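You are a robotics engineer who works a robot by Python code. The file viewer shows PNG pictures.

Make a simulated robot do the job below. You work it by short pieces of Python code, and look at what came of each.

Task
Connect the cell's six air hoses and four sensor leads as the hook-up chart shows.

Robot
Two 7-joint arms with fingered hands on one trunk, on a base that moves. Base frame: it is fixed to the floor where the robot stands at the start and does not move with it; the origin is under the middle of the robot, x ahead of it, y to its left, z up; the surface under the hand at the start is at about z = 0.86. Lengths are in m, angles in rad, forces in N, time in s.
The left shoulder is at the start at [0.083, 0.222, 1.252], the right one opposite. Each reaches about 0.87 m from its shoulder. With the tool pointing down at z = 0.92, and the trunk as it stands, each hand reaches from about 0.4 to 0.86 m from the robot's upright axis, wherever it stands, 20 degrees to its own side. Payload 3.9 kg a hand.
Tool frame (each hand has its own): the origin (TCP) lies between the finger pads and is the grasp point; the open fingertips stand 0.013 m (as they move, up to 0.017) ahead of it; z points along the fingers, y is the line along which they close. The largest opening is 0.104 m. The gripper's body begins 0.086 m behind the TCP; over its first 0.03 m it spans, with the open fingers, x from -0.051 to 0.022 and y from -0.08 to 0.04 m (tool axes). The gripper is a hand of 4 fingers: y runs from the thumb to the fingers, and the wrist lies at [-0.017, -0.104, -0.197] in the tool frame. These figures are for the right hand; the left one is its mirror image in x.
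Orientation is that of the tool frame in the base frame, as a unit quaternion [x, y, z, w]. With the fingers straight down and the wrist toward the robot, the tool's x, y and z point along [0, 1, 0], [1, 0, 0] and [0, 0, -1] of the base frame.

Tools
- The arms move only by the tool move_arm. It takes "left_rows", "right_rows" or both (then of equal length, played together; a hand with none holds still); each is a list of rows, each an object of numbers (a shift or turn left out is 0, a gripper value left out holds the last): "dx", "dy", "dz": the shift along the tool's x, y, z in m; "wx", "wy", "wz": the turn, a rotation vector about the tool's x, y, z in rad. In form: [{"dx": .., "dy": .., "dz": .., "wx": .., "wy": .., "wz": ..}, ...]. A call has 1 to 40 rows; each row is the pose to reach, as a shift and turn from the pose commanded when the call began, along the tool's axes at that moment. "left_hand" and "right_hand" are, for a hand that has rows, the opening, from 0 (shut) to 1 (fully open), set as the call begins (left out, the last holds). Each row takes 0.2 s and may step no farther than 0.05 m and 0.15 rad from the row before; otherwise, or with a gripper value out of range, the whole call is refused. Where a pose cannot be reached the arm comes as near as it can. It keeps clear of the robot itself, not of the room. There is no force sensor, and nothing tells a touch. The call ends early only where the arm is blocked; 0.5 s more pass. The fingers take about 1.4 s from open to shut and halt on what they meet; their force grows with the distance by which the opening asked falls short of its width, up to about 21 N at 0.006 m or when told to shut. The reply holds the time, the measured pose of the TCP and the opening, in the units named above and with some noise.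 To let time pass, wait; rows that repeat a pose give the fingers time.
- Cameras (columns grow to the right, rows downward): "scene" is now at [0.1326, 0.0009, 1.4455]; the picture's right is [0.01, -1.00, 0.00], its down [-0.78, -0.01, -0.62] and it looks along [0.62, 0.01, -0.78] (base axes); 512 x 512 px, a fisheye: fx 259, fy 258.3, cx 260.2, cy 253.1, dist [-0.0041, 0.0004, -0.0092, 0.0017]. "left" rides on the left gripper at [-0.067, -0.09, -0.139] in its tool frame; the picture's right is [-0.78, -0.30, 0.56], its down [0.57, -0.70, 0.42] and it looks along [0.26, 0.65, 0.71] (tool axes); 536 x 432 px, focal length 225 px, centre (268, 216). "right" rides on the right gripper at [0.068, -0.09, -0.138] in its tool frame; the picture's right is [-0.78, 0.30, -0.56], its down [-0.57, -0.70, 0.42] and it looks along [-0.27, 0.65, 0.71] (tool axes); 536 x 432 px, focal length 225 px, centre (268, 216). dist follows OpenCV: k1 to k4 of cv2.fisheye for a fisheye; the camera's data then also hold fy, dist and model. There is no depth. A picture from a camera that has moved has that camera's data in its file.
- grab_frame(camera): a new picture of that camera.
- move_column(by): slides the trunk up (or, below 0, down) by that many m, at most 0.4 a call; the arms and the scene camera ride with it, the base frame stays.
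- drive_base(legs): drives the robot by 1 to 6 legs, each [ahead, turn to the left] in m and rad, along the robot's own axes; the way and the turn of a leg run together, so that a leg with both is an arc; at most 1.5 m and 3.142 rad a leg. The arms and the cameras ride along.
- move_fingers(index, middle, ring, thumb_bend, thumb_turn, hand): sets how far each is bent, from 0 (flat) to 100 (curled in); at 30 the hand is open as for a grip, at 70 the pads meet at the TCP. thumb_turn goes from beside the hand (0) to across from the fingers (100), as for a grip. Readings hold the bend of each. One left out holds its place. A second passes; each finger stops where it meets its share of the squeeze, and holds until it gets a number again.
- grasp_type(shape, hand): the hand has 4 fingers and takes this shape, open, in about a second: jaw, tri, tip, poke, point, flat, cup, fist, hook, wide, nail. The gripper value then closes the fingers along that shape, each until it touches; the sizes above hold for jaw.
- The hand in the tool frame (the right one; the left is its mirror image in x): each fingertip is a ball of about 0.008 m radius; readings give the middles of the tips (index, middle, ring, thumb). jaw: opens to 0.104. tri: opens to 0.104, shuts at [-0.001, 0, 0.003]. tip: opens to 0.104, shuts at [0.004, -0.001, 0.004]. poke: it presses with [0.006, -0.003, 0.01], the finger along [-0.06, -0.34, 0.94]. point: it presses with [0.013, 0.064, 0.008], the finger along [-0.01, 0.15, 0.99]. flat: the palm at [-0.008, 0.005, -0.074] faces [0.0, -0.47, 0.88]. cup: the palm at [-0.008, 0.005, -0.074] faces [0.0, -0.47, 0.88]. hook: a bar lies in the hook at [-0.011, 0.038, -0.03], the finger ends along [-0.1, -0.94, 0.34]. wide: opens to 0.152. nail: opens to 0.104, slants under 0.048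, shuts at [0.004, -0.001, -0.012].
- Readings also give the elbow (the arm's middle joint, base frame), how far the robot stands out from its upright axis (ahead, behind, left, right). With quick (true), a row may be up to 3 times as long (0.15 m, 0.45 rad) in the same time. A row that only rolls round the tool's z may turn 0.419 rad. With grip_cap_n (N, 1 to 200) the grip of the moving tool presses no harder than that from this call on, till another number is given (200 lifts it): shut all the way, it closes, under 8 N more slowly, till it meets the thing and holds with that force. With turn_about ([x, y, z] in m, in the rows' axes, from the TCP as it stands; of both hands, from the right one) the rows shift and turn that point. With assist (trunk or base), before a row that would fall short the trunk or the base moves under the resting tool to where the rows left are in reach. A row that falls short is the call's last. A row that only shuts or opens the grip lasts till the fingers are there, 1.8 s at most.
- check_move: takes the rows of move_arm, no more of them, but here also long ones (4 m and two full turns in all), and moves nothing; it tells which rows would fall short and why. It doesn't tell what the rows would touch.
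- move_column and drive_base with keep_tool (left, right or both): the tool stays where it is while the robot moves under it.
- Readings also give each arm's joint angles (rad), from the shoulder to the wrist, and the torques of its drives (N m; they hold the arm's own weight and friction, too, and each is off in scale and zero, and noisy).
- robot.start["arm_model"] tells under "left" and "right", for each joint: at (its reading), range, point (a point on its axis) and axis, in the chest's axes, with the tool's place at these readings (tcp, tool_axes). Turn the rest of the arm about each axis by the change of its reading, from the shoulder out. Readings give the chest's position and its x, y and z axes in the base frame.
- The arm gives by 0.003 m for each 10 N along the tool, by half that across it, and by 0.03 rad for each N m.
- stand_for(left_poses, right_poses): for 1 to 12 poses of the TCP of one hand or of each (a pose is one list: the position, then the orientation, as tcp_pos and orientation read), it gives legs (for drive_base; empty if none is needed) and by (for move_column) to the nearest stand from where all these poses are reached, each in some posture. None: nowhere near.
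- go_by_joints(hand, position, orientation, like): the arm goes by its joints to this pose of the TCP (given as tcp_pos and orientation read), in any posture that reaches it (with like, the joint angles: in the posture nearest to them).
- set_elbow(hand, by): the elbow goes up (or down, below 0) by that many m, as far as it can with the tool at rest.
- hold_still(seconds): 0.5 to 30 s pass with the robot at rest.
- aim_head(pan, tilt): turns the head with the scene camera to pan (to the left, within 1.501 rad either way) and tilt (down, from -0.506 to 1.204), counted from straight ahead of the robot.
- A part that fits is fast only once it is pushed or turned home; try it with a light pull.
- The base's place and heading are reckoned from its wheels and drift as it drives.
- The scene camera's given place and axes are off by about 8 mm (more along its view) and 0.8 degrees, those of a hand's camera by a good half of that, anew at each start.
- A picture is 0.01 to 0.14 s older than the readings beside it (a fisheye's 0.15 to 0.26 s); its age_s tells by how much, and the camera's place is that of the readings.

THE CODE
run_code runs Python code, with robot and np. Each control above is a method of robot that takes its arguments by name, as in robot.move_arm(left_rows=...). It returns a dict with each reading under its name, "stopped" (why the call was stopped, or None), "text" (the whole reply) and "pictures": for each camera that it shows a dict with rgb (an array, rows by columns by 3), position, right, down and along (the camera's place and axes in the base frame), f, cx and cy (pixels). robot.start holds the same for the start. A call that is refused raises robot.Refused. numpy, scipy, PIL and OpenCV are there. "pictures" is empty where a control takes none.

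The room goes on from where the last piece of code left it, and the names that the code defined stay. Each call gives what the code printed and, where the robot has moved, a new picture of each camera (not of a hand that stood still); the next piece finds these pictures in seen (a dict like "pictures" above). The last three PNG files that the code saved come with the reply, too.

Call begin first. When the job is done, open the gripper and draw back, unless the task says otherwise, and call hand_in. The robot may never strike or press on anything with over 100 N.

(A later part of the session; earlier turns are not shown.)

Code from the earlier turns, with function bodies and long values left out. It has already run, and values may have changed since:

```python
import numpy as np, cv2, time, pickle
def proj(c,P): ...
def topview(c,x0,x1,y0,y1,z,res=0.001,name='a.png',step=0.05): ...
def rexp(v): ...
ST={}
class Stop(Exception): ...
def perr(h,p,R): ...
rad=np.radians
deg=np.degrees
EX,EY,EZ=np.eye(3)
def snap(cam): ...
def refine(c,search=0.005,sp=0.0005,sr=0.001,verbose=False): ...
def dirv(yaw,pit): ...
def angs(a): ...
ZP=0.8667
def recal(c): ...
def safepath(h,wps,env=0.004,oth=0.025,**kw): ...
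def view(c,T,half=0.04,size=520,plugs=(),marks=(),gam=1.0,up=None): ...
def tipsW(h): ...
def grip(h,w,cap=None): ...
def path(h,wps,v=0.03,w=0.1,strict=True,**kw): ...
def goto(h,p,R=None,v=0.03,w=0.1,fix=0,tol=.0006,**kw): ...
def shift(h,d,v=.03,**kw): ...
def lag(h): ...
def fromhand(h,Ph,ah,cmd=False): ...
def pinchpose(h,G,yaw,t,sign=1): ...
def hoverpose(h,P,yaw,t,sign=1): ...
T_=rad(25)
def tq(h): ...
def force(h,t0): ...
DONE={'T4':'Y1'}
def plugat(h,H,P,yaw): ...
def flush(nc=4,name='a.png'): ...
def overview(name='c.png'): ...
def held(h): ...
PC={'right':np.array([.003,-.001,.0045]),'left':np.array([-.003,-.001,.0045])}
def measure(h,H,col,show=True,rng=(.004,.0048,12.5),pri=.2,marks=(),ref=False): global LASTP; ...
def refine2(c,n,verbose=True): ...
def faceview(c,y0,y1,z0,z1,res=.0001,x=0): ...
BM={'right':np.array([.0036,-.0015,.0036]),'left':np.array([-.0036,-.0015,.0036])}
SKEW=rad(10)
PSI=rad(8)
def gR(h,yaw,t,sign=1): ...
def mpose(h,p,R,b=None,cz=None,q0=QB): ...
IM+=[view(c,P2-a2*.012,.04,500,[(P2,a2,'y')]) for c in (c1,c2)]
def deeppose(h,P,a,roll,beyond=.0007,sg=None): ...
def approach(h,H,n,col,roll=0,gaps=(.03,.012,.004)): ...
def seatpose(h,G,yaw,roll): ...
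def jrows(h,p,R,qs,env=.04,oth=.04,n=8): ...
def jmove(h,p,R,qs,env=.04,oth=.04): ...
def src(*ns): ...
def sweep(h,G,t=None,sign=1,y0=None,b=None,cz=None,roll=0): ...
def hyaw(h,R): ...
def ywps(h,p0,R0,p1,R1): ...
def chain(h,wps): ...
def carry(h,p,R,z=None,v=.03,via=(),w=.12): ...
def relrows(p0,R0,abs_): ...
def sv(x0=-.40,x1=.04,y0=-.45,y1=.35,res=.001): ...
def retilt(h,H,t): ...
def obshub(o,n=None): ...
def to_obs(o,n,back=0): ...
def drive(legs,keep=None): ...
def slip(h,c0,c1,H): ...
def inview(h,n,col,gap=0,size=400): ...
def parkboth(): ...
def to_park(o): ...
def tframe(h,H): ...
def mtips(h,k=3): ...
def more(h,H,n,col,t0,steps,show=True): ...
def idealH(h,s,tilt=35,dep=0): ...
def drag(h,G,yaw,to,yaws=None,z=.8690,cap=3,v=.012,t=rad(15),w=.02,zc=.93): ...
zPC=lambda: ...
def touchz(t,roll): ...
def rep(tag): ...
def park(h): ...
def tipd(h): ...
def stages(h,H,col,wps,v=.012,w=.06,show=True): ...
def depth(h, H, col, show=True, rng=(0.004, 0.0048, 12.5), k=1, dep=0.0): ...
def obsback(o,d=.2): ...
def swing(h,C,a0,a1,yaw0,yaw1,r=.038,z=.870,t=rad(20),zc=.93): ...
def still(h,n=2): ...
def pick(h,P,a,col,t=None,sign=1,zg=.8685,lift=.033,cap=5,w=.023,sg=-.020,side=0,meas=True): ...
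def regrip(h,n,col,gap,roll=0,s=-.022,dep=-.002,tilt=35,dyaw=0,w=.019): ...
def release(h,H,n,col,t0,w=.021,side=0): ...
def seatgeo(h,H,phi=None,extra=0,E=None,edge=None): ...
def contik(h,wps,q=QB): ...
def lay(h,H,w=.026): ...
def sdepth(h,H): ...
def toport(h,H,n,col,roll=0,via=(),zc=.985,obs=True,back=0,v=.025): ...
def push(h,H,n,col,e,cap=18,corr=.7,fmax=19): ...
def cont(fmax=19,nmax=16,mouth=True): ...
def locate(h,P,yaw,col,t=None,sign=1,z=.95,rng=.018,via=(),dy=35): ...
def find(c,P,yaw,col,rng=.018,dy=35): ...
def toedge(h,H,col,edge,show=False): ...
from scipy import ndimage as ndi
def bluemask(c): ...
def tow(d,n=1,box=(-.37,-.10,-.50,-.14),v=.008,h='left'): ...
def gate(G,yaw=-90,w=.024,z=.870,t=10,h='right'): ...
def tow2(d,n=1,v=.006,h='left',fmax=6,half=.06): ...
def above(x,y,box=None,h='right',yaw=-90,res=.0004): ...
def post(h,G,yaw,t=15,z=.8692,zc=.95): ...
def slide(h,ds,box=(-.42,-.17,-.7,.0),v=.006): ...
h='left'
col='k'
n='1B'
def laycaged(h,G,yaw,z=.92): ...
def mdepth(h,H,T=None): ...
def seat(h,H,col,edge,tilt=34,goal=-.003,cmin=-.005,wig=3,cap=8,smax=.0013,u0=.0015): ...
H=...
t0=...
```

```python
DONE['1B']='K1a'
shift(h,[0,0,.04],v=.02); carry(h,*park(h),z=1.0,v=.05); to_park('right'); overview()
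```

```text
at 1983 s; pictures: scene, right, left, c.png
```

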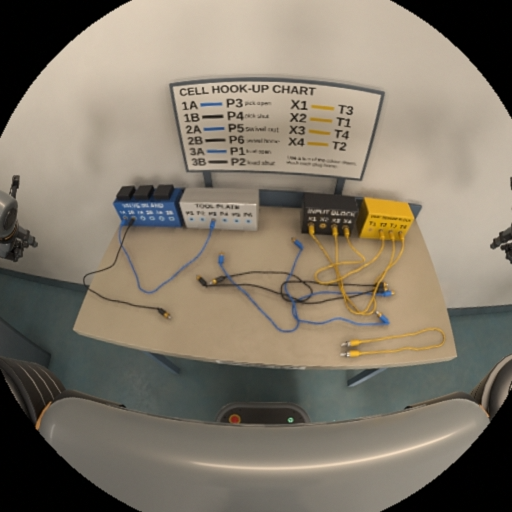

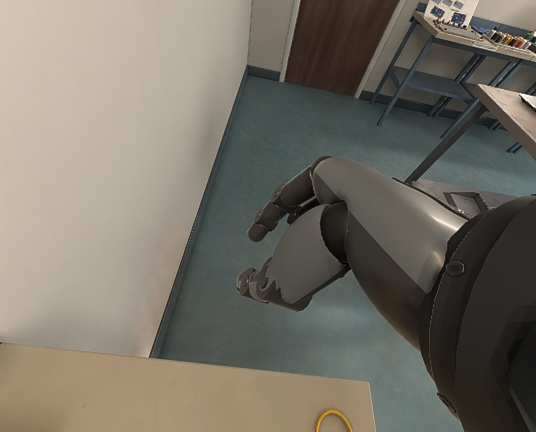

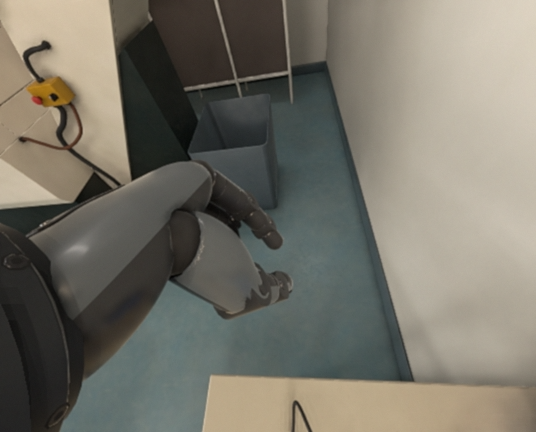

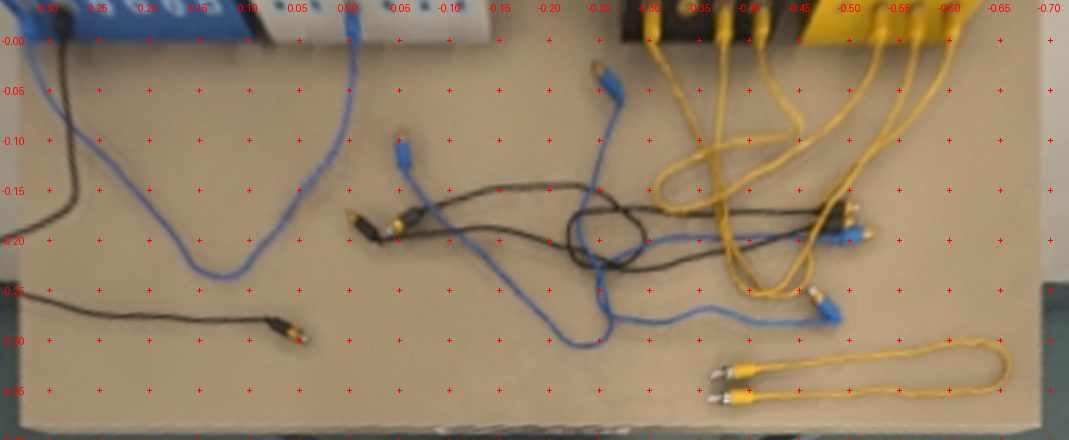

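```python
print(sweep('left',[-.285,.065])); print(sweep('left',[-.10,.08])); print(sweep('right',[-.285,.065],y0=-100))
```

```text
-40:0.04 -20:0.15 0:0.30 20:0.42 40:0.43 60:0.43 80:0.44 100:0.47 120:0.53 140:0.63 160:0.79 180:0.82 200:0.69
-100:0.27 -80:0.66 -60:0.43 -40:0.47 -20:0.60 0:0.52 20:0.44 40:0.37 60:0.28 80:0.19 100:0.09
at 1983 s; pictures: none, as the robot has not moved
```

```python
h='left'; col='k'
P,a,ok=locate(h,[-.294,.052],rad(-120),col,sign=-1,z=.96)
if ok:
    H=pick(h,P,a,col,sign=-1,lift=.015)
    if held(h):
        stages(h,H,col,[plugat(h,H,[-.24,.07,.888],rad(-100)),plugat(h,H,[-.16,.085,.888],rad(-85)),plugat(h,H,[-.115,.085,.88],rad(-80))],show=False)
        P,yw=lay(h,H); print(P,deg(yw))
flush()
```

```text
edge ds 3.1 dy -3.6 dyaw 4.6 score 0.54
located [-0.2941  0.0513] yaw -107.9 coarse 0.258 fit 0.227 moved 5.3 mm
at 1988 s; pictures: scene, left, a.png
```

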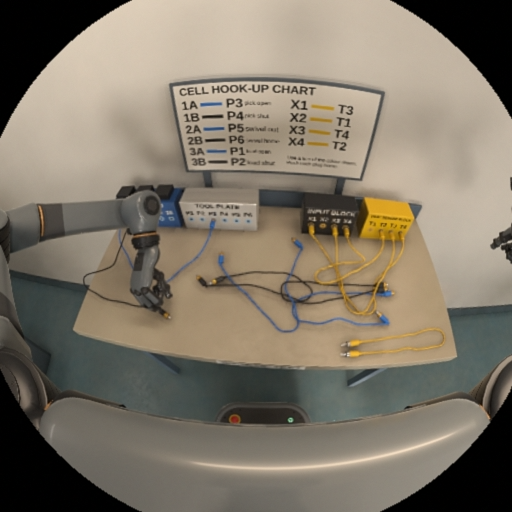

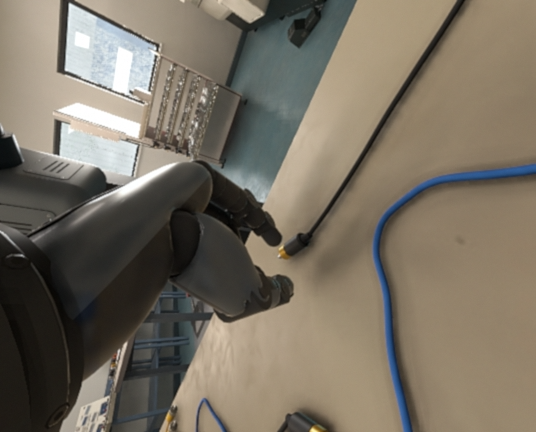

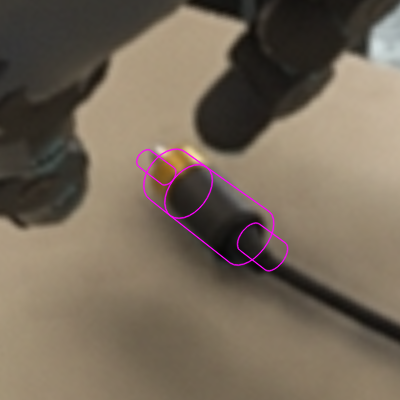

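```python
def rlocate(h,P,yaw,col,z=.95):
    a=dirv(yaw,0); Pf=np.r_[P[:2],ZP]-.034*a
    if not .02<ST[h+'_gripper_width']<.032: grip(h,.026)
    carry(h,*hoverpose(h,Pf,yaw+np.pi,T_),z=z); still(h)
    return find(snap(h),P,yaw,col)
def rpick(h,P,a,col,sg=-.017,**kw):
    Hf=pick(h,P+a*(sg-.02),-a,col,meas=False,**kw); IM.pop()
    return Hf     # pose of a mirrored stand-in plug
P,a,ok=rlocate(h,[-.294,.052],rad(-120),col); print(ok); flush()
```

```text
edge ds 0.2 dy -0.2 dyaw -2.1 score 0.72
located [-0.2966  0.0529] yaw -119.7 coarse 0.195 fit 0.265 moved 1.7 mm
True
at 1991 s; pictures: scene, left, a.png
```

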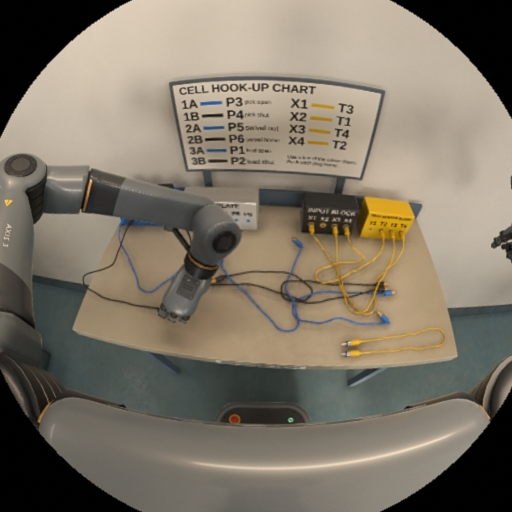

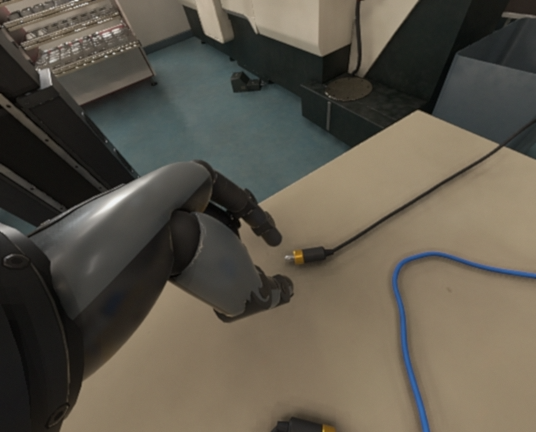

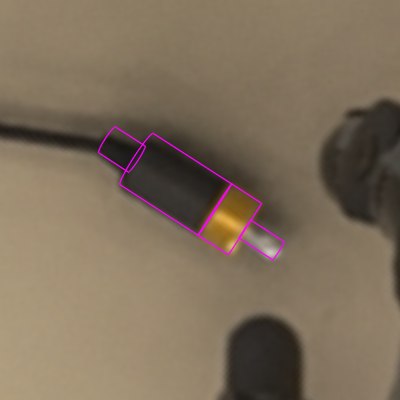

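```python
Hf=rpick(h,P,a,col,lift=.015)
if held(h):
    stages(h,Hf,col,[plugat(h,Hf,[-.24,.10,.888],rad(75)),plugat(h,Hf,[-.16,.115,.888],rad(90)),plugat(h,Hf,[-.12,.12,.88],rad(92))],show=False)
    P,yw=lay(h,Hf); print(P,deg(yw))
    P=P+dirv(yw,0)*-.037
    P,a,ok=locate(h,P,yw-np.pi,col,z=.93)
flush()
```

```text
down [-1.1  0.4  0.6] [ 0.2  0.3 -3.4] closed 0.0057 28.4 -4.6 | 0.0059 25.2 -4.5 | 0.0051 26.0 -1.4 | 0.0056 25.4 -0.1 | 0.0056 25.4 -0.1 | up 0.0056 25.4
 at [-0.244  0.075  0.893] tips 12.6 0.0003 [-4.  5.  0.]
Traceback (most recent call last):
  File "code279", line 3, in <module>
    stages(h,Hf,col,[plugat(h,Hf,[-.24,.10,.888],rad(75)),plugat(h,Hf,[-.16,.115,.888],rad(90)),plugat(h,Hf,[-.12,.12,.88],rad(92))],show=False)
    ~~~~~~^^^^^^^^^^^^^^^^^^^^^^^^^^^^^^^^^^^^^^^^^^^^^^^^^^^^^^^^^^^^^^^^^^^^^^^^^^^^^^^^^^^^^^^^^^^^^^^^^^^^^^^^^^^^^^^^^^^^^^^^^^^^^^^^^^^^^^
  File "code177", line 7, in stages
    if not held(h): raise Stop('lost')
                    ^^^^^^^^^^^^^^^^^^
Stop: lost
at 2002 s; pictures: scene, left
```

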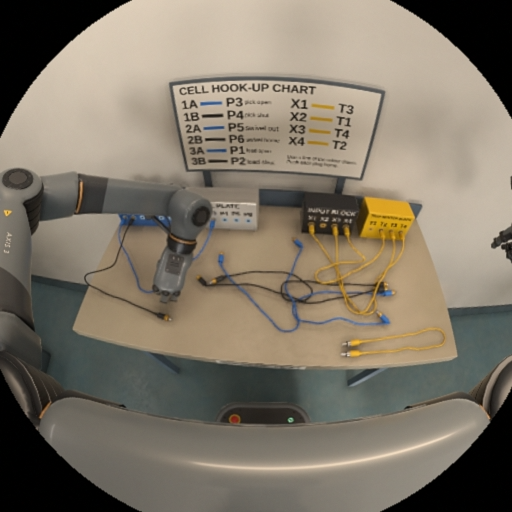

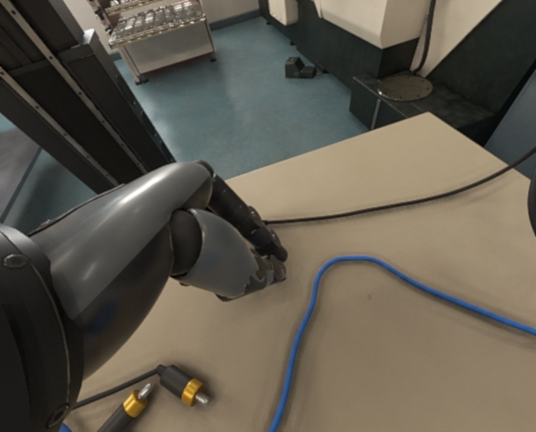

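```python
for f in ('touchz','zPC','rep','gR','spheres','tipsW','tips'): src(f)
print(ZP,deg(SKEW),deg(PSI),PC,BM)
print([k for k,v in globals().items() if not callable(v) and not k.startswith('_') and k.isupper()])
```

```text
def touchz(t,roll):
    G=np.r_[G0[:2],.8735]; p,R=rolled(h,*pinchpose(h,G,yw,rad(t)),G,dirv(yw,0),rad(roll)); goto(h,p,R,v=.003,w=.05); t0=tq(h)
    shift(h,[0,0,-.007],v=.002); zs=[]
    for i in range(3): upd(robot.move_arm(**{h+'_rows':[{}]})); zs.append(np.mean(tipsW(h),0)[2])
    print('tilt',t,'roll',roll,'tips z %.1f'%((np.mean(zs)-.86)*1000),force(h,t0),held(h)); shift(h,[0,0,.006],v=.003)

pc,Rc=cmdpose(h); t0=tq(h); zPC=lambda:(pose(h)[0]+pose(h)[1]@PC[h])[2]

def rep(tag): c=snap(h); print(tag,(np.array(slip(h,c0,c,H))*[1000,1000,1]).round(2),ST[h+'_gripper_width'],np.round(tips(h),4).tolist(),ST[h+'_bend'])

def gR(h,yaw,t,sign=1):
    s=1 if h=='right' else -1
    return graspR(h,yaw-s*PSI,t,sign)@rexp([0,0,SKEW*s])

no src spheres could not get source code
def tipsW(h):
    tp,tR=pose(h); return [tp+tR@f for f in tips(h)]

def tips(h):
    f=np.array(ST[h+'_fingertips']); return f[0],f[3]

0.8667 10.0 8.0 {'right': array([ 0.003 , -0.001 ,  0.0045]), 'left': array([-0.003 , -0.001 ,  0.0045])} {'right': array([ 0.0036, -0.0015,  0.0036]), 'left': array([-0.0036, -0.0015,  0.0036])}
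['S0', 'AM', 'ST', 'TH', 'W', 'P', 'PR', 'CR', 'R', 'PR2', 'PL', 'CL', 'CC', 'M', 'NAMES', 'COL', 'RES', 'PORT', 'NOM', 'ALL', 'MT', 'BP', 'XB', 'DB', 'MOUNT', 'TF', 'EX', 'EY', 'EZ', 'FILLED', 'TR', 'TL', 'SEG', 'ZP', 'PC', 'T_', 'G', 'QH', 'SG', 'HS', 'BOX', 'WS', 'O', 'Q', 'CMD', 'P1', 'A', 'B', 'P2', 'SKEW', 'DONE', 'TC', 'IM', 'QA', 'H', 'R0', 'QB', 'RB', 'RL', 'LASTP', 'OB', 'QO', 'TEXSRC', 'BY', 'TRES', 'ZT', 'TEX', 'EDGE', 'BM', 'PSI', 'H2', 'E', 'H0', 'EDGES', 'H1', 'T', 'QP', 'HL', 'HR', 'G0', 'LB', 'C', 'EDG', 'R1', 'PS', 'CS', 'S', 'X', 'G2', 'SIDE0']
at 2002 s; pictures: none, as the robot has not moved
```

```python
def pdrag(h,P,a,col,pts,rev=False,sg=-.017,w=.023,side=0):
    # slide a plug on the table; pts = [(x,y of collar front, yaw deg)]
    yaw=angs(a)[0]+(np.pi if rev else 0); G=P+sg*a; G[2]=.8685; p,R=pinchpose(h,G,yaw,T_); so=np.cross(EZ,dirv(yaw,0))*side
    grip(h,w); safepath(h,[(p+so+[0,0,.025],R)]); goto(h,p+so+[0,0,.014 if side else .007],R,v=.008); e=perr(h,p+so,R)[0]; e[2]=0
    if side: goto(h,p+so+.7*e+[0,0,.002],R,v=.003)
    goto(h,p+.7*e+[0,0,.001],R,v=.0025); grip(h,0,cap=4); still(h,3); print('closed',tipd(h))
    if tipd(h)<20: raise Stop('missed')
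    for x,y,yw in pts:
        G=np.r_[x,y,.8705]+sg*dirv(rad(yw),0)
        safepath(h,chain(h,[pinchpose(h,G,rad(yw)+(np.pi if rev else 0),T_)]),v=.006,w=.06); print(' slid',x,y,yw,tipd(h),lag(h))
        if tipd(h)<19: break
    IM.append(view(snap(h),G,.05,400)); grip(h,.026); shift(h,[0,0,.03],v=.012)
shift(h,[0,0,.03],v=.015)
P,a,ok=rlocate(h,[-.298,.052],rad(-115),col,z=None); print(ok); flush()
```

```text
edge ds 2.0 dy 3.1 dyaw -3.0 score 0.31
located [-0.2964  0.0613] yaw -111.5 coarse 0.353 fit 0.362 moved 8.6 mm
False
at 2006 s; pictures: scene, left, a.png
```

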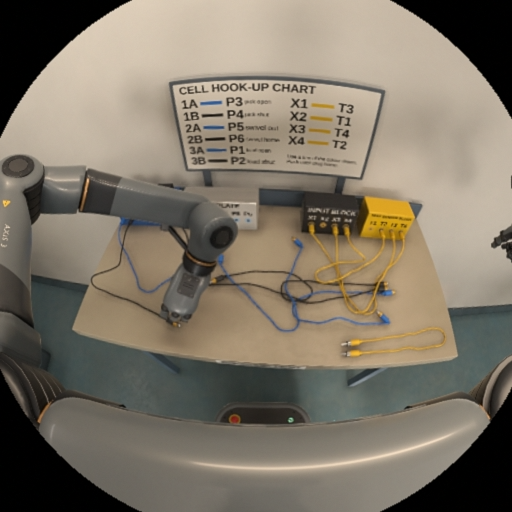

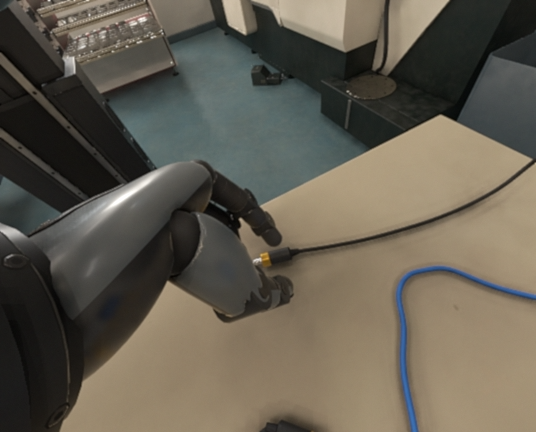

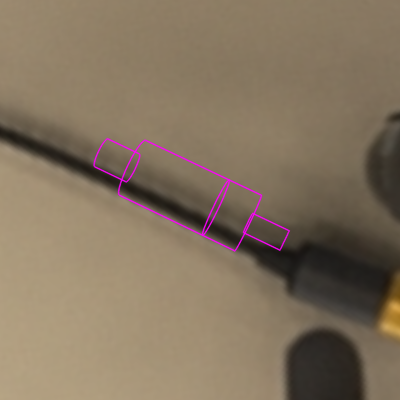

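```python
P,a,ok=rlocate(h,[-.317,.022],rad(-112),col,z=None); print(ok)
if ok:
    pdrag(h,P,a,col,[(-.285,.03,-80),(-.245,.035,-45),(-.225,.035,-22)],rev=True)
    P,a,ok=locate(h,[-.225,.035],rad(-22),col,z=.93); print(ok)
flush()
```

```text
edge ds 0.3 dy -0.6 dyaw -1.0 score 0.71
located [-0.3195  0.0094] yaw -108.9 coarse 0.205 fit 0.274 moved 0.8 mm
True
closed 9.4
Traceback (most recent call last):
  File "code282", line 3, in <module>
    pdrag(h,P,a,col,[(-.285,.03,-80),(-.245,.035,-45),(-.225,.035,-22)],rev=True)
    ~~~~~^^^^^^^^^^^^^^^^^^^^^^^^^^^^^^^^^^^^^^^^^^^^^^^^^^^^^^^^^^^^^^^^^^^^^^^^
  File "code281", line 7, in pdrag
    if tipd(h)<20: raise Stop('missed')
                   ^^^^^^^^^^^^^^^^^^^^
Stop: missed
at 2014 s; pictures: scene, left
```

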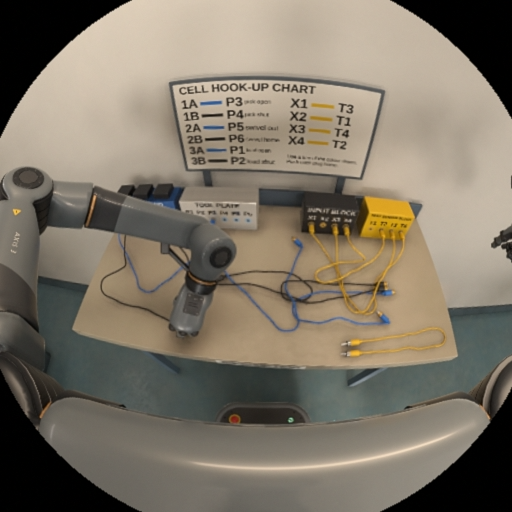

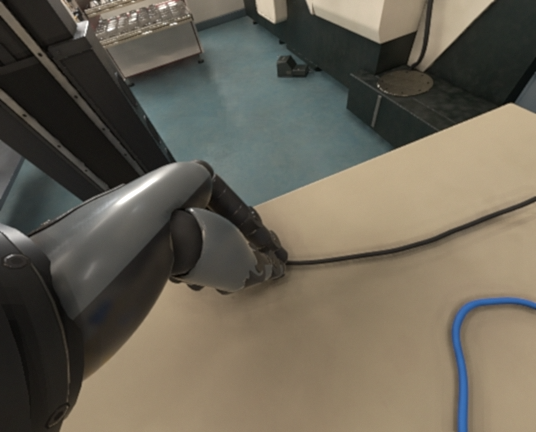

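```python
grip(h,.026); shift(h,[0,0,.03],v=.02)
carry(h,*hoverpose(h,np.r_[-.325,.0,ZP],rad(70),T_),v=.03)
for k in range(2):
    c=snap(h); IM.append(np.array(topview(c,-.39,-.26,-.09,.08,ZP,.0004,None,step=.02))); robot.hold_still(seconds=1)
flush()
```

```text
at 2019 s; pictures: scene, left, a.png
```

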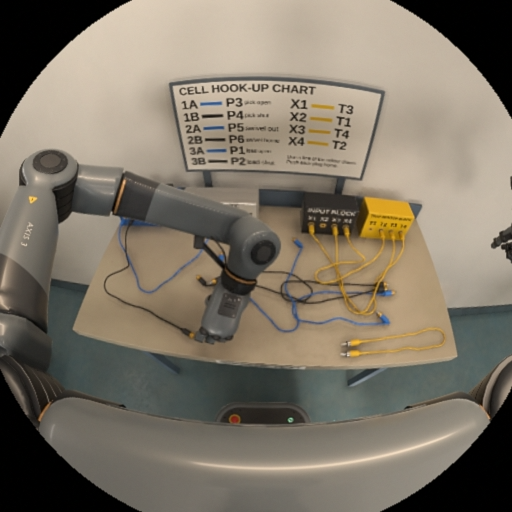

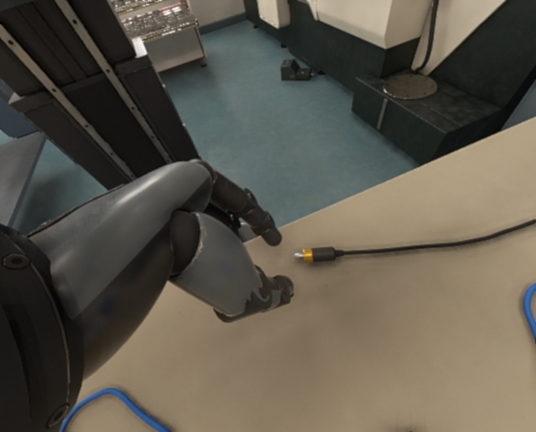

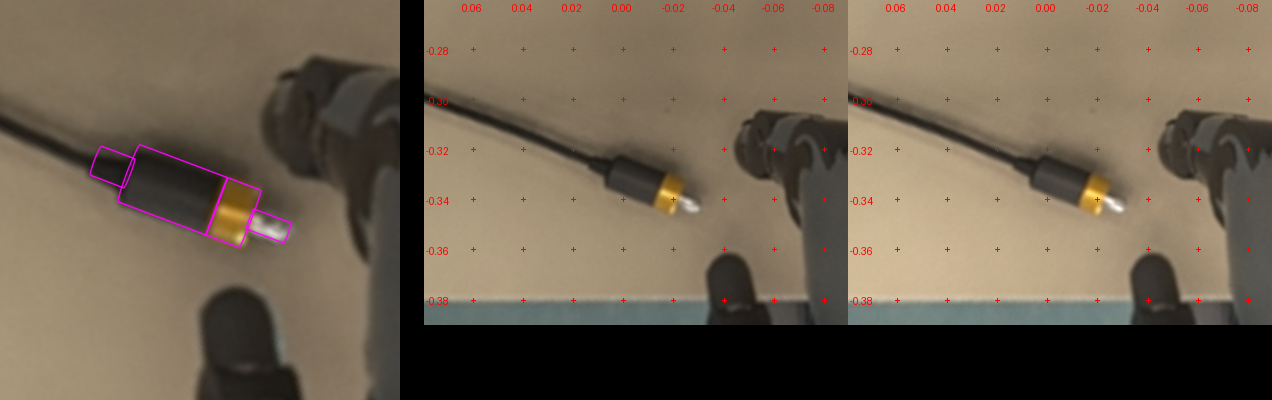

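```python
P,a,ok=find(snap(h),[-.339,-.022],rad(-113),col); print(ok)
if ok:
    pdrag(h,P,a,col,[(-.29,-.01,-90),(-.25,.015,-50),(-.235,.025,-22)],rev=True)
    P,a,ok=locate(h,[-.235,.025],rad(-22),col,z=.93); print(ok)
flush()
```

```text
edge ds -0.2 dy 0.2 dyaw -4.0 score 0.75
located [-0.3391 -0.0217] yaw -117.1 coarse 0.172 fit 0.242 moved 0.4 mm
True
closed 25.9
 slid -0.29 -0.01 -90 25.0 [-0.8  0.6  0.3]
 slid -0.25 0.015 -50 24.1 [-2.   0.6 -0.4]
 slid -0.235 0.025 -22 24.5 [-0.8 -0.2 -0.5]
edge ds -0.4 dy 0.5 dyaw -0.4 score 0.87
located [-0.239   0.0133] yaw -50.0 coarse 0.098 fit 0.154 moved 1.2 mm
True
at 2042 s; pictures: scene, left, a.png
```

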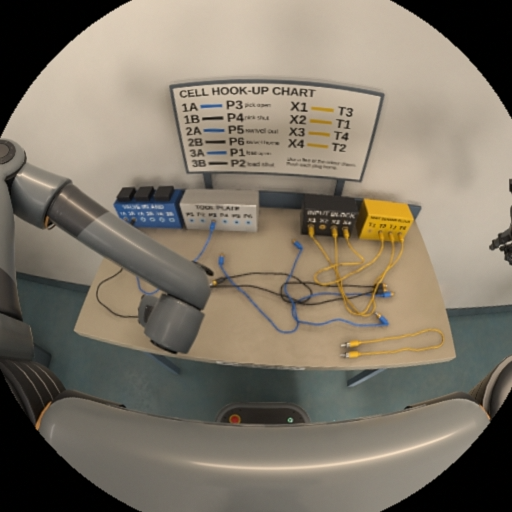

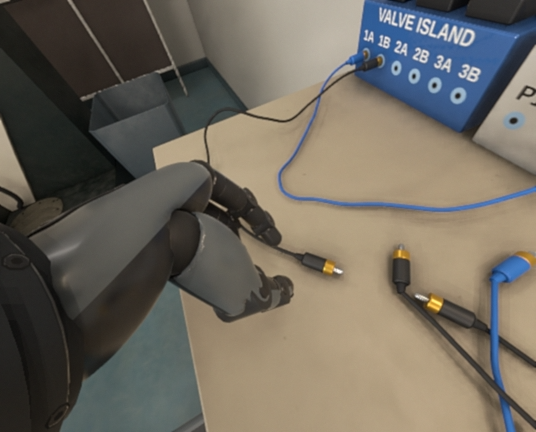

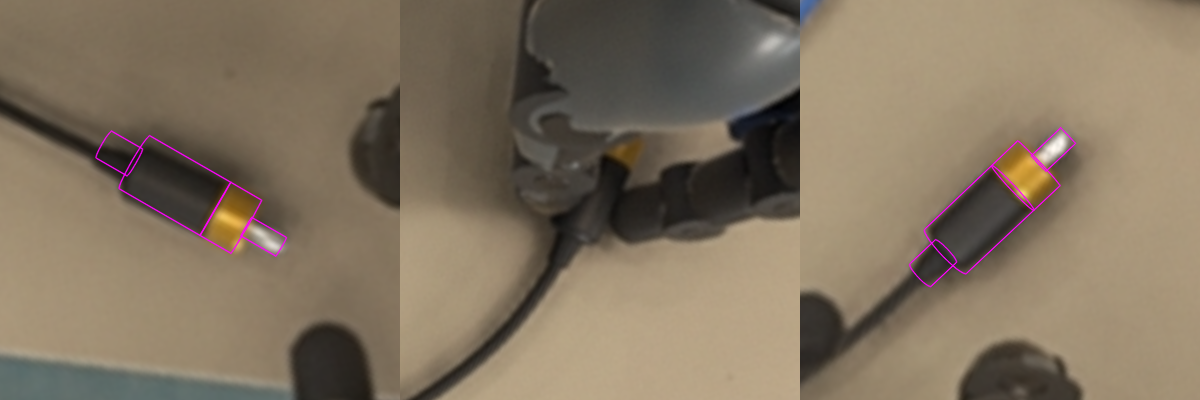

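```python
c=snap(h); c=refine(c,verbose=True)
IM.append(np.array(topview(c,-.27,-.08,-.04,.16,.8625,.0003,None,step=.02))); flush()
print(sweep(h,[-.25,.028])); print(sweep(h,[-.18,.07]))
```

```text
refine left ['2A', '2B', '3A', '3B', 'P1'] [-0.2  0.4 -0.3 -0.6  0.5  0.6] res 0.07
-100:0.31 -80:0.12 -60:0.10 -40:0.17 -20:0.30 0:0.45 20:0.44 40:0.43 60:0.42 80:0.43 100:0.45 120:0.52 140:0.63 160:0.79 180:0.92 200:0.77
-100:0.63 -80:0.38 -60:0.25 -40:0.35 -20:0.46 0:0.46 20:0.42 40:0.40 60:0.37 80:0.34 100:0.33 120:0.37 140:0.46 160:0.61 180:0.82 200:0.93
at 2042 s; pictures: a.png
```

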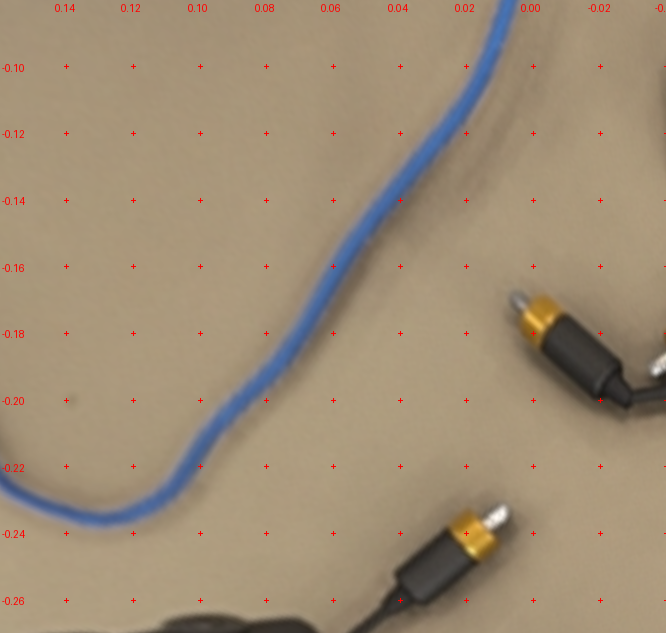

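```python
def hoseline(c,G,yaw,s0=-.02,s1=.02,col='b',z=.8625,half=.009):
    a=dirv(yaw,0); nn=np.cross(EZ,a); S=np.arange(s0,s1+1e-6,.002); Tt=np.arange(-half,half+1e-6,.0002); pts=[]
    r=c['rgb'].astype(float)
    m=np.clip((r[...,2]-r[...,0])/(r.sum(2)+30)+.07,0,1) if col=='b' else None
    for s in S:
        X=np.r_[G[:2],z]+s*a+Tt[:,None]*nn; uv=proj(c,X)
        if col=='b': v=ndi.map_coordinates(m,[uv[:,1],uv[:,0]],order=1); w=np.clip(v-.5*(v.max()+np.median(v[[0,1,-2,-1]])),0,None); good=v.max()>.12
        else:
            v=ndi.map_coordinates(r.mean(2),[uv[:,1],uv[:,0]],order=1); w=np.clip(.6*v.min()+.4*max(v[0],v[-1])-v,0,None); good=v.min()<.6*max(v[0],v[-1])
        if good and 8<(w>0).sum()<42: pts.append((s,(w*Tt).sum()/w.sum()))
    pts=np.array(pts); k,b=np.polyfit(pts[:,0],pts[:,1],1); res=pts[:,1]-k*pts[:,0]-b
    print('hose off %.1f dyaw %.1f n %d rms %.2f'%(b*1000,deg(k),len(pts),res.std()*1000))
    return np.r_[G[:2],z]+b*nn,yaw+np.arctan(k)
GA,yA=hoseline(recal(c) if False else snap(h),[-.174,.0665],rad(-32)); print(GA,deg(yA))
P,a,ok=locate(h,P,angs(a)[0],col,z=None)
GA,yA=hoseline(snap(h),GA,yA); print(GA,deg(yA))
H=pick(h,P,a,col,lift=.004)
if held(h):
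    aA=dirv(yA,0); side=np.cross(EZ,aA)
    stages(h,H,col,[plugat(h,H,np.r_[(GA+aA*.02-side*.03)[:2],ZP+.003],yA),plugat(h,H,np.r_[(GA+aA*.02-side*.022)[:2],ZP+.011],yA),plugat(h,H,np.r_[(GA+aA*.02)[:2],ZP+.011],yA)],v=.008,show=False)
    c=snap(h); IM.append(view(c,GA+aA*.015,.04,500,[fromhand(h,*H)+(col,)],[GA+aA*k for k in (.035,.045)]))
flush()
```

```text
hose off 0.4 dyaw 0.1 n 21 rms 0.36
[-0.1738  0.0669  0.8625] -31.889161737618043
edge ds 0.0 dy 0.9 dyaw -1.8 score 0.86
located [-0.2404  0.0134] yaw -51.0 coarse 0.095 fit 0.160 moved 0.4 mm
hose off -0.9 dyaw 0.2 n 21 rms 0.32
[-0.1742  0.0661  0.8625] -31.695527525053688
down [ 0.4  1.1 -0.6] [ 0.5 -0.3 -3.6] closed 0.0052 26.5 -4.3 | 0.0052 26.5 -4.5 | 0.0052 26.5 -2.2 | 0.0048 25.5 -1.1 | 0.0058 24.8 -0.8 | up 0.0058 24.8
edge ds 0.0 dy 0.4 dyaw -4.3 score 0.77
off by height 5.4
 at [-0.194  0.041  0.877] tips 24.8 0.0059 [ 0.01 -0.3   0.93]
 at [-0.189  0.048  0.885] tips 24.8 0.0059 [ 0.01 -0.31  0.91]
 at [-0.178  0.066  0.885] tips 24.8 0.0059 [-0.03 -0.28  0.92]
at 2057 s; pictures: scene, left, a.png
```

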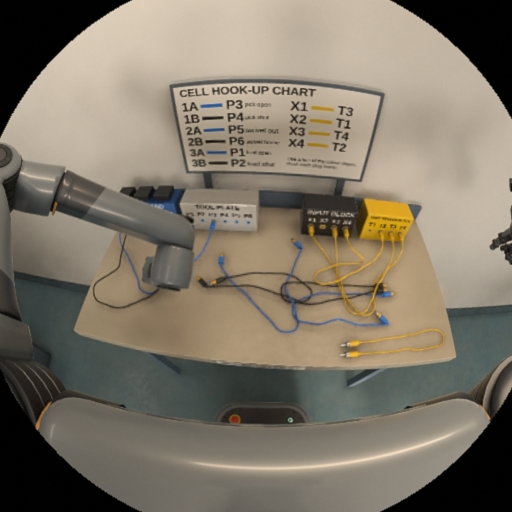

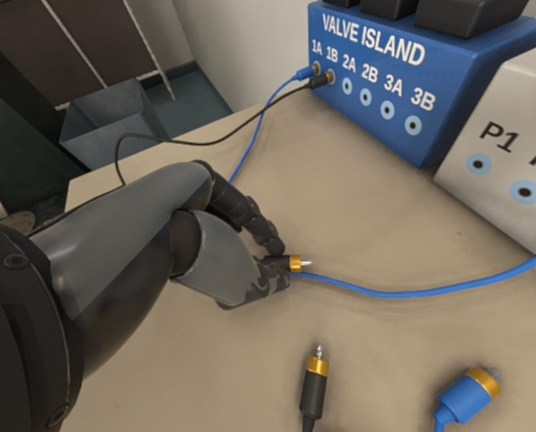

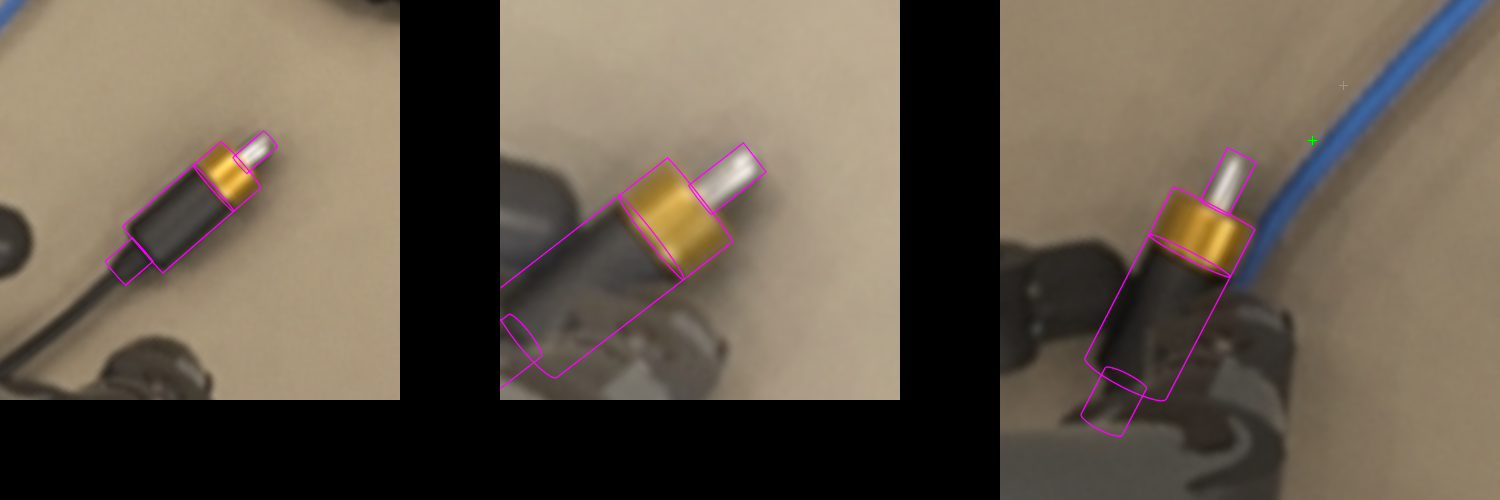

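```python
def hseat(h,H,col,GA,yA,tilt=33,wig=3,cap=8,smax=.0012,umin=-.0075):
    if tilt: H=retilt(h,H,rad(tilt))
    aA=dirv(yA,0); s=(H[0]-BM[h])@H[1]; P=np.r_[(GA+aA*s)[:2],ZP+.005]; p,R=plugat(h,H,P,yA); n=R@tframe(h,H)[0]
    def wg(u,bias):
        pc=p+bias+EZ*u; C=pc+R@BM[h]; W=[rexp(n*rad(w)) for w in (wig,-wig,0)]
        path(h,[(pc,R)]+[(C+Qw@(pc-C),Qw@R) for Qw in W],v=.0012,w=.06)
        e=P-fromhand(h,*H)[0]; return -e[2],e-EZ*e[2]-aA*(e@aA)
    safepath(h,[(p+EZ*.006,R)],v=.004,w=.06); bias=np.zeros(3); u=.004
    for k in range(2):
        rem,lat=wg(u,bias); bias=bias+.6*lat-.5*EZ*(rem-u); print('  free %.1f/%.1f'%(rem*1000,u*1000),(lat*1000).round(1)); u-=.001
    t0=tq(h); c0=snap(h); u=-.0015; goto(h,p+bias+EZ*u,R,v=.0015); grip(h,0,cap=2)
    while True:
        rem,lat=wg(u,bias); c=snap(h); sl=slip(h,c0,c,H); F=force(h,t0)
        print('  cmd %.1f at %.1f'%(u*1000,rem*1000),'lat',(lat*1000).round(1),'F',F,'slip %.1f %.1f (%.2f)'%(sl[0]*1000,sl[1]*1000,sl[2]),tipd(h),'tips z %.1f'%(np.mean(tipsW(h),0)[2]*1000-860))
        if sl[1]*(1 if h=='left' else -1)>smax or abs(sl[1])>.003 or u<=umin+1e-5 or np.linalg.norm(F)>12: break
        u=max(u-.001,umin); bias=bias+.3*lat
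    IM.append(view(c,P,.03,400,[fromhand(h,*H)+(col,)]))
    shift(h,EZ*max(rem-u-.0005,0),v=.002); grip(h,0,cap=cap); shift(h,EZ*.02,v=.006); print('seated',tipd(h),ST[h+'_gripper_width'])
    dn=tframe(h,H)[1]; off=(H[0]-BM[h])@dn
    return (H[0]-dn*(off-.001),H[1])
H=hseat(h,H,col,GA,yA); H=measure(h,H,col); dep,Hm=mdepth(h,H); print(dep); flush()
```

```text
free 2.8/4.0 [-1.3 -2.1  0. ]
  free 4.0/3.0 [-0. -0.  0.]
  cmd -1.5 at -2.3 lat [-0.4 -0.6  0. ] F [-2.2 -0.2 -0.7] slip -1.1 0.6 (0.93) 24.5 tips z 13.9
  cmd -2.5 at -3.9 lat [-0.5 -0.7  0. ] F [-1.1 -0.1  1.2] slip -0.9 0.4 (0.92) 24.5 tips z 12.4
  cmd -3.5 at -4.5 lat [-0.5 -0.7  0. ] F [-1.2 -0.3  1.3] slip -0.3 -1.2 (0.94) 24.6 tips z 13.0
  cmd -4.5 at -5.5 lat [-0.3 -0.4  0. ] F [-0.2 -0.3 -1.2] slip -0.2 -1.2 (0.92) 24.6 tips z 11.9
  cmd -5.5 at -5.7 lat [0.6 1.  0. ] F [-0.9 -0.7 -0.9] slip -0.1 -1.2 (0.91) 24.6 tips z 11.6
  cmd -6.5 at -6.3 lat [0.8 1.3 0. ] F [-0.7 -1.7 -4.5] slip -0.2 -1.1 (0.92) 24.7 tips z 10.7
  cmd -7.5 at -4.6 lat [0.4 0.6 0. ] F [-1.6 -0.9 -6.2] slip -0.5 -0.7 (0.91) 24.7 tips z 12.2
seated 23.9 0.0041
edge ds -1.3 dy -3.8 dyaw 1.9 score 0.75
0.009294653374945002
at 2076 s; pictures: scene, left, a.png
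```

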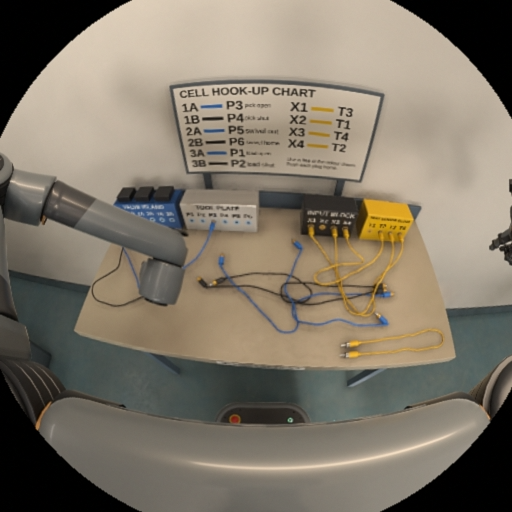

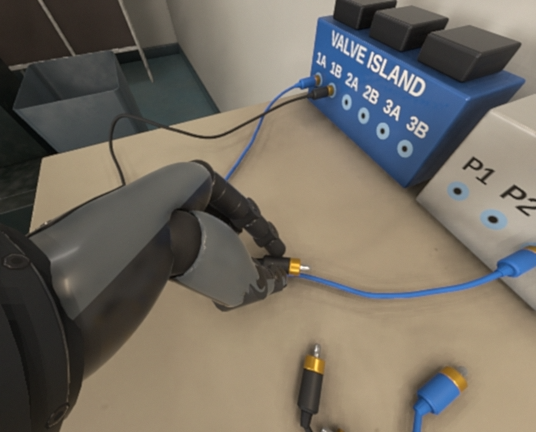

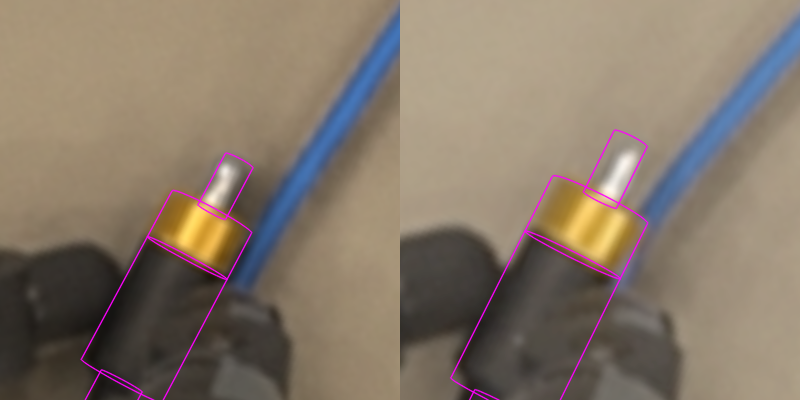

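```python
H=(H[0]+(Hm[0]-H[0])*.6,H[1]); grip(h,0,cap=5)
stages(h,H,col,[plugat(h,H,[-.125,.075,.884],rad(-55)),plugat(h,H,[-.105,.07,.878],rad(-85))],show=False)
P,yw=lay(h,H); P,a,ok=locate(h,P,yw,col,z=None); print(ok); flush()
```

```text
at [-0.138  0.094  0.891] tips 23.9 0.0032 [-0.05  0.26  0.97]
 at [-0.107  0.093  0.885] tips 23.9 0.0032 [-0.42 -0.07  0.96]
edge ds 0.6 dy 0.7 dyaw -2.7 score 0.80
located [-0.1026  0.072 ] yaw -73.4 coarse 0.167 fit 0.223 moved 0.1 mm
True
at 2085 s; pictures: scene, left, a.png
```

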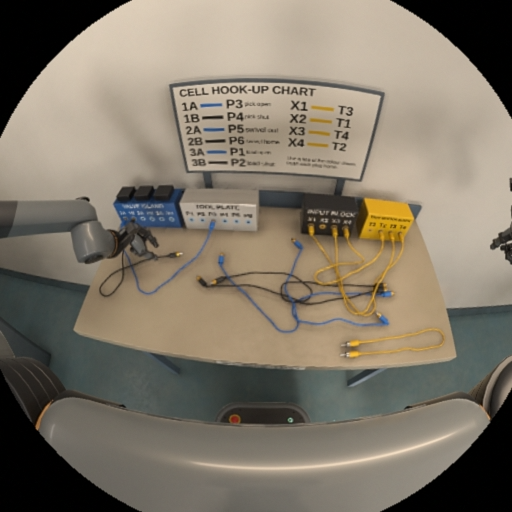

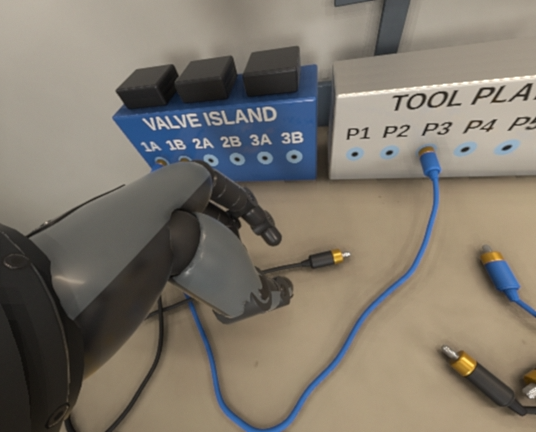

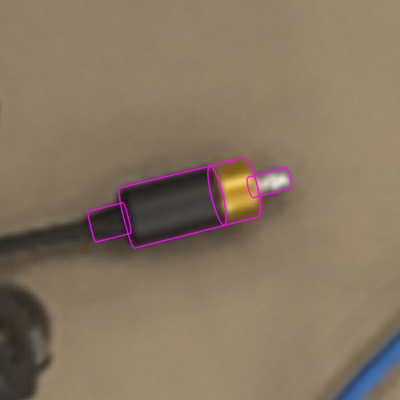

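```python
H=pick(h,P,a,col,lift=.015)
if held(h) and tipd(h)>23:
    toedge(h,H,col,'Pf',show=True)
flush()
```

```text
down [ 0.4 -0.5 -0.7] [-0.4 -0.2 -0.7] closed 0.0104 28.7 -0.3 | 0.01 24.4 -4.4 | 0.0098 24.4 0.2 | 0.0098 26.2 -1.4 | 0.0098 26.2 0.6 | up 0.0098 26.2
edge ds -1.1 dy -1.9 dyaw -1.3 score 0.82
off by height 4.5
 at [-0.1    0.025  0.95 ] tips 26.2 0.0098 [0.06 0.25 0.98]
 at [-0.06   0.025  0.99 ] tips 25.2 0.0073 [-1.19  2.3   0.86]
 at [-0.018  0.025  0.988] tips 24.3 0.0073 [-1.    1.7   0.88]
refine left ['P1', 'P2', 'P4', 'P5', 'P6'] [-1.  -0.3  1.2  0.4 -0.1 -1.6] res 0.07
at 2100 s; pictures: scene, left, a.png
```

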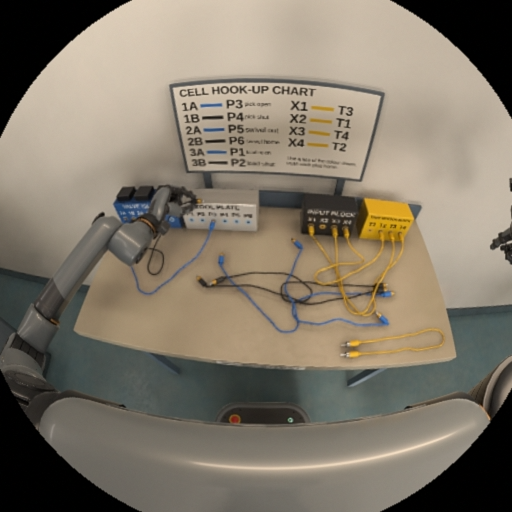

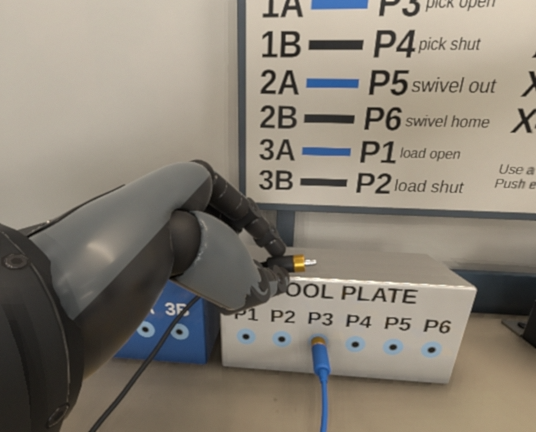

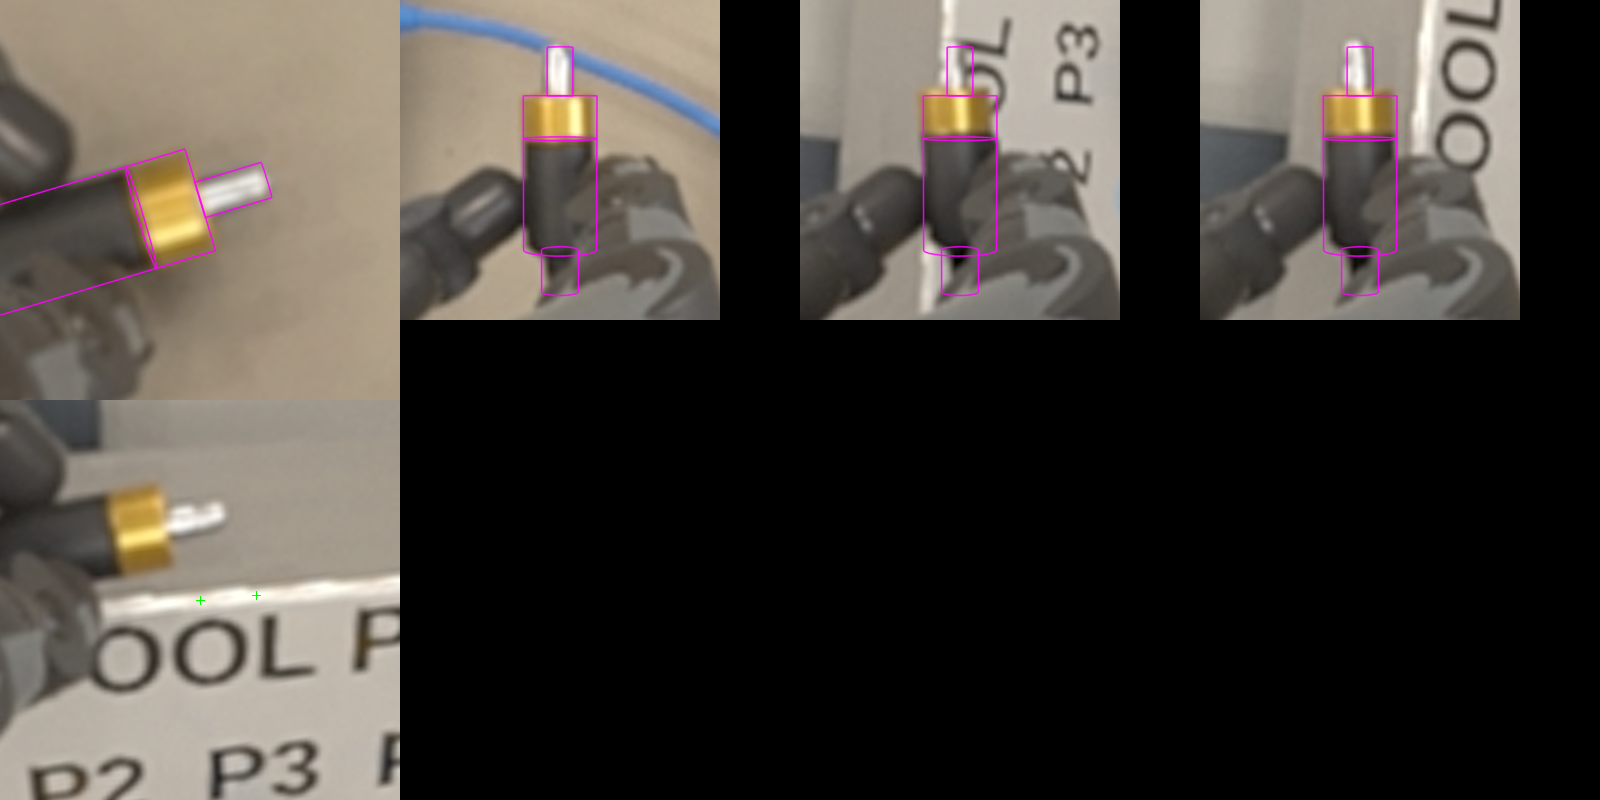

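```python
H=seat(h,H,col,'Pf',smax=.0006,u0=.002); H=measure(h,H,col); print(mdepth(h,H)[0]); flush()
```

```text
free 6.5/8.5 [0.1 0.  0.1]
  free 6.4/7.5 [0.1 0.  0.1]
off 4.5
  cmd 2.0 at 4.6 lat [-1.2  0.  -1. ] F [ 4.3 -1.1 -2.9] 4.9 slip -0.9 0.3 (0.96) 25.7 [-3.8 -3.4  3.8]
  cmd 1.4 at 3.2 lat [0.5 0.  0.4] F [ 3.2 -0.1 -3.9] 5.0 slip -0.8 0.5 (0.95) 25.7 [-3.8 -3.4  3.4]
  cmd 0.8 at 3.0 lat [0.1 0.  0.1] F [ 2.5  0.1 -3.4] 4.2 slip -0.9 0.5 (0.95) 25.7 [-3.8 -3.4  3.4]
  cmd 0.2 at 2.9 lat [0.1 0.  0.1] F [ 5.2 -1.8 -3.8] 6.2 slip -0.9 0.7 (0.95) 25.7 [-3.8 -3.4  3.4]
seated 24.6 0.0076
edge ds 0.3 dy -3.3 dyaw 6.4 score 0.87
0.0035297959253064314
at 2116 s; pictures: scene, left, a.png
```

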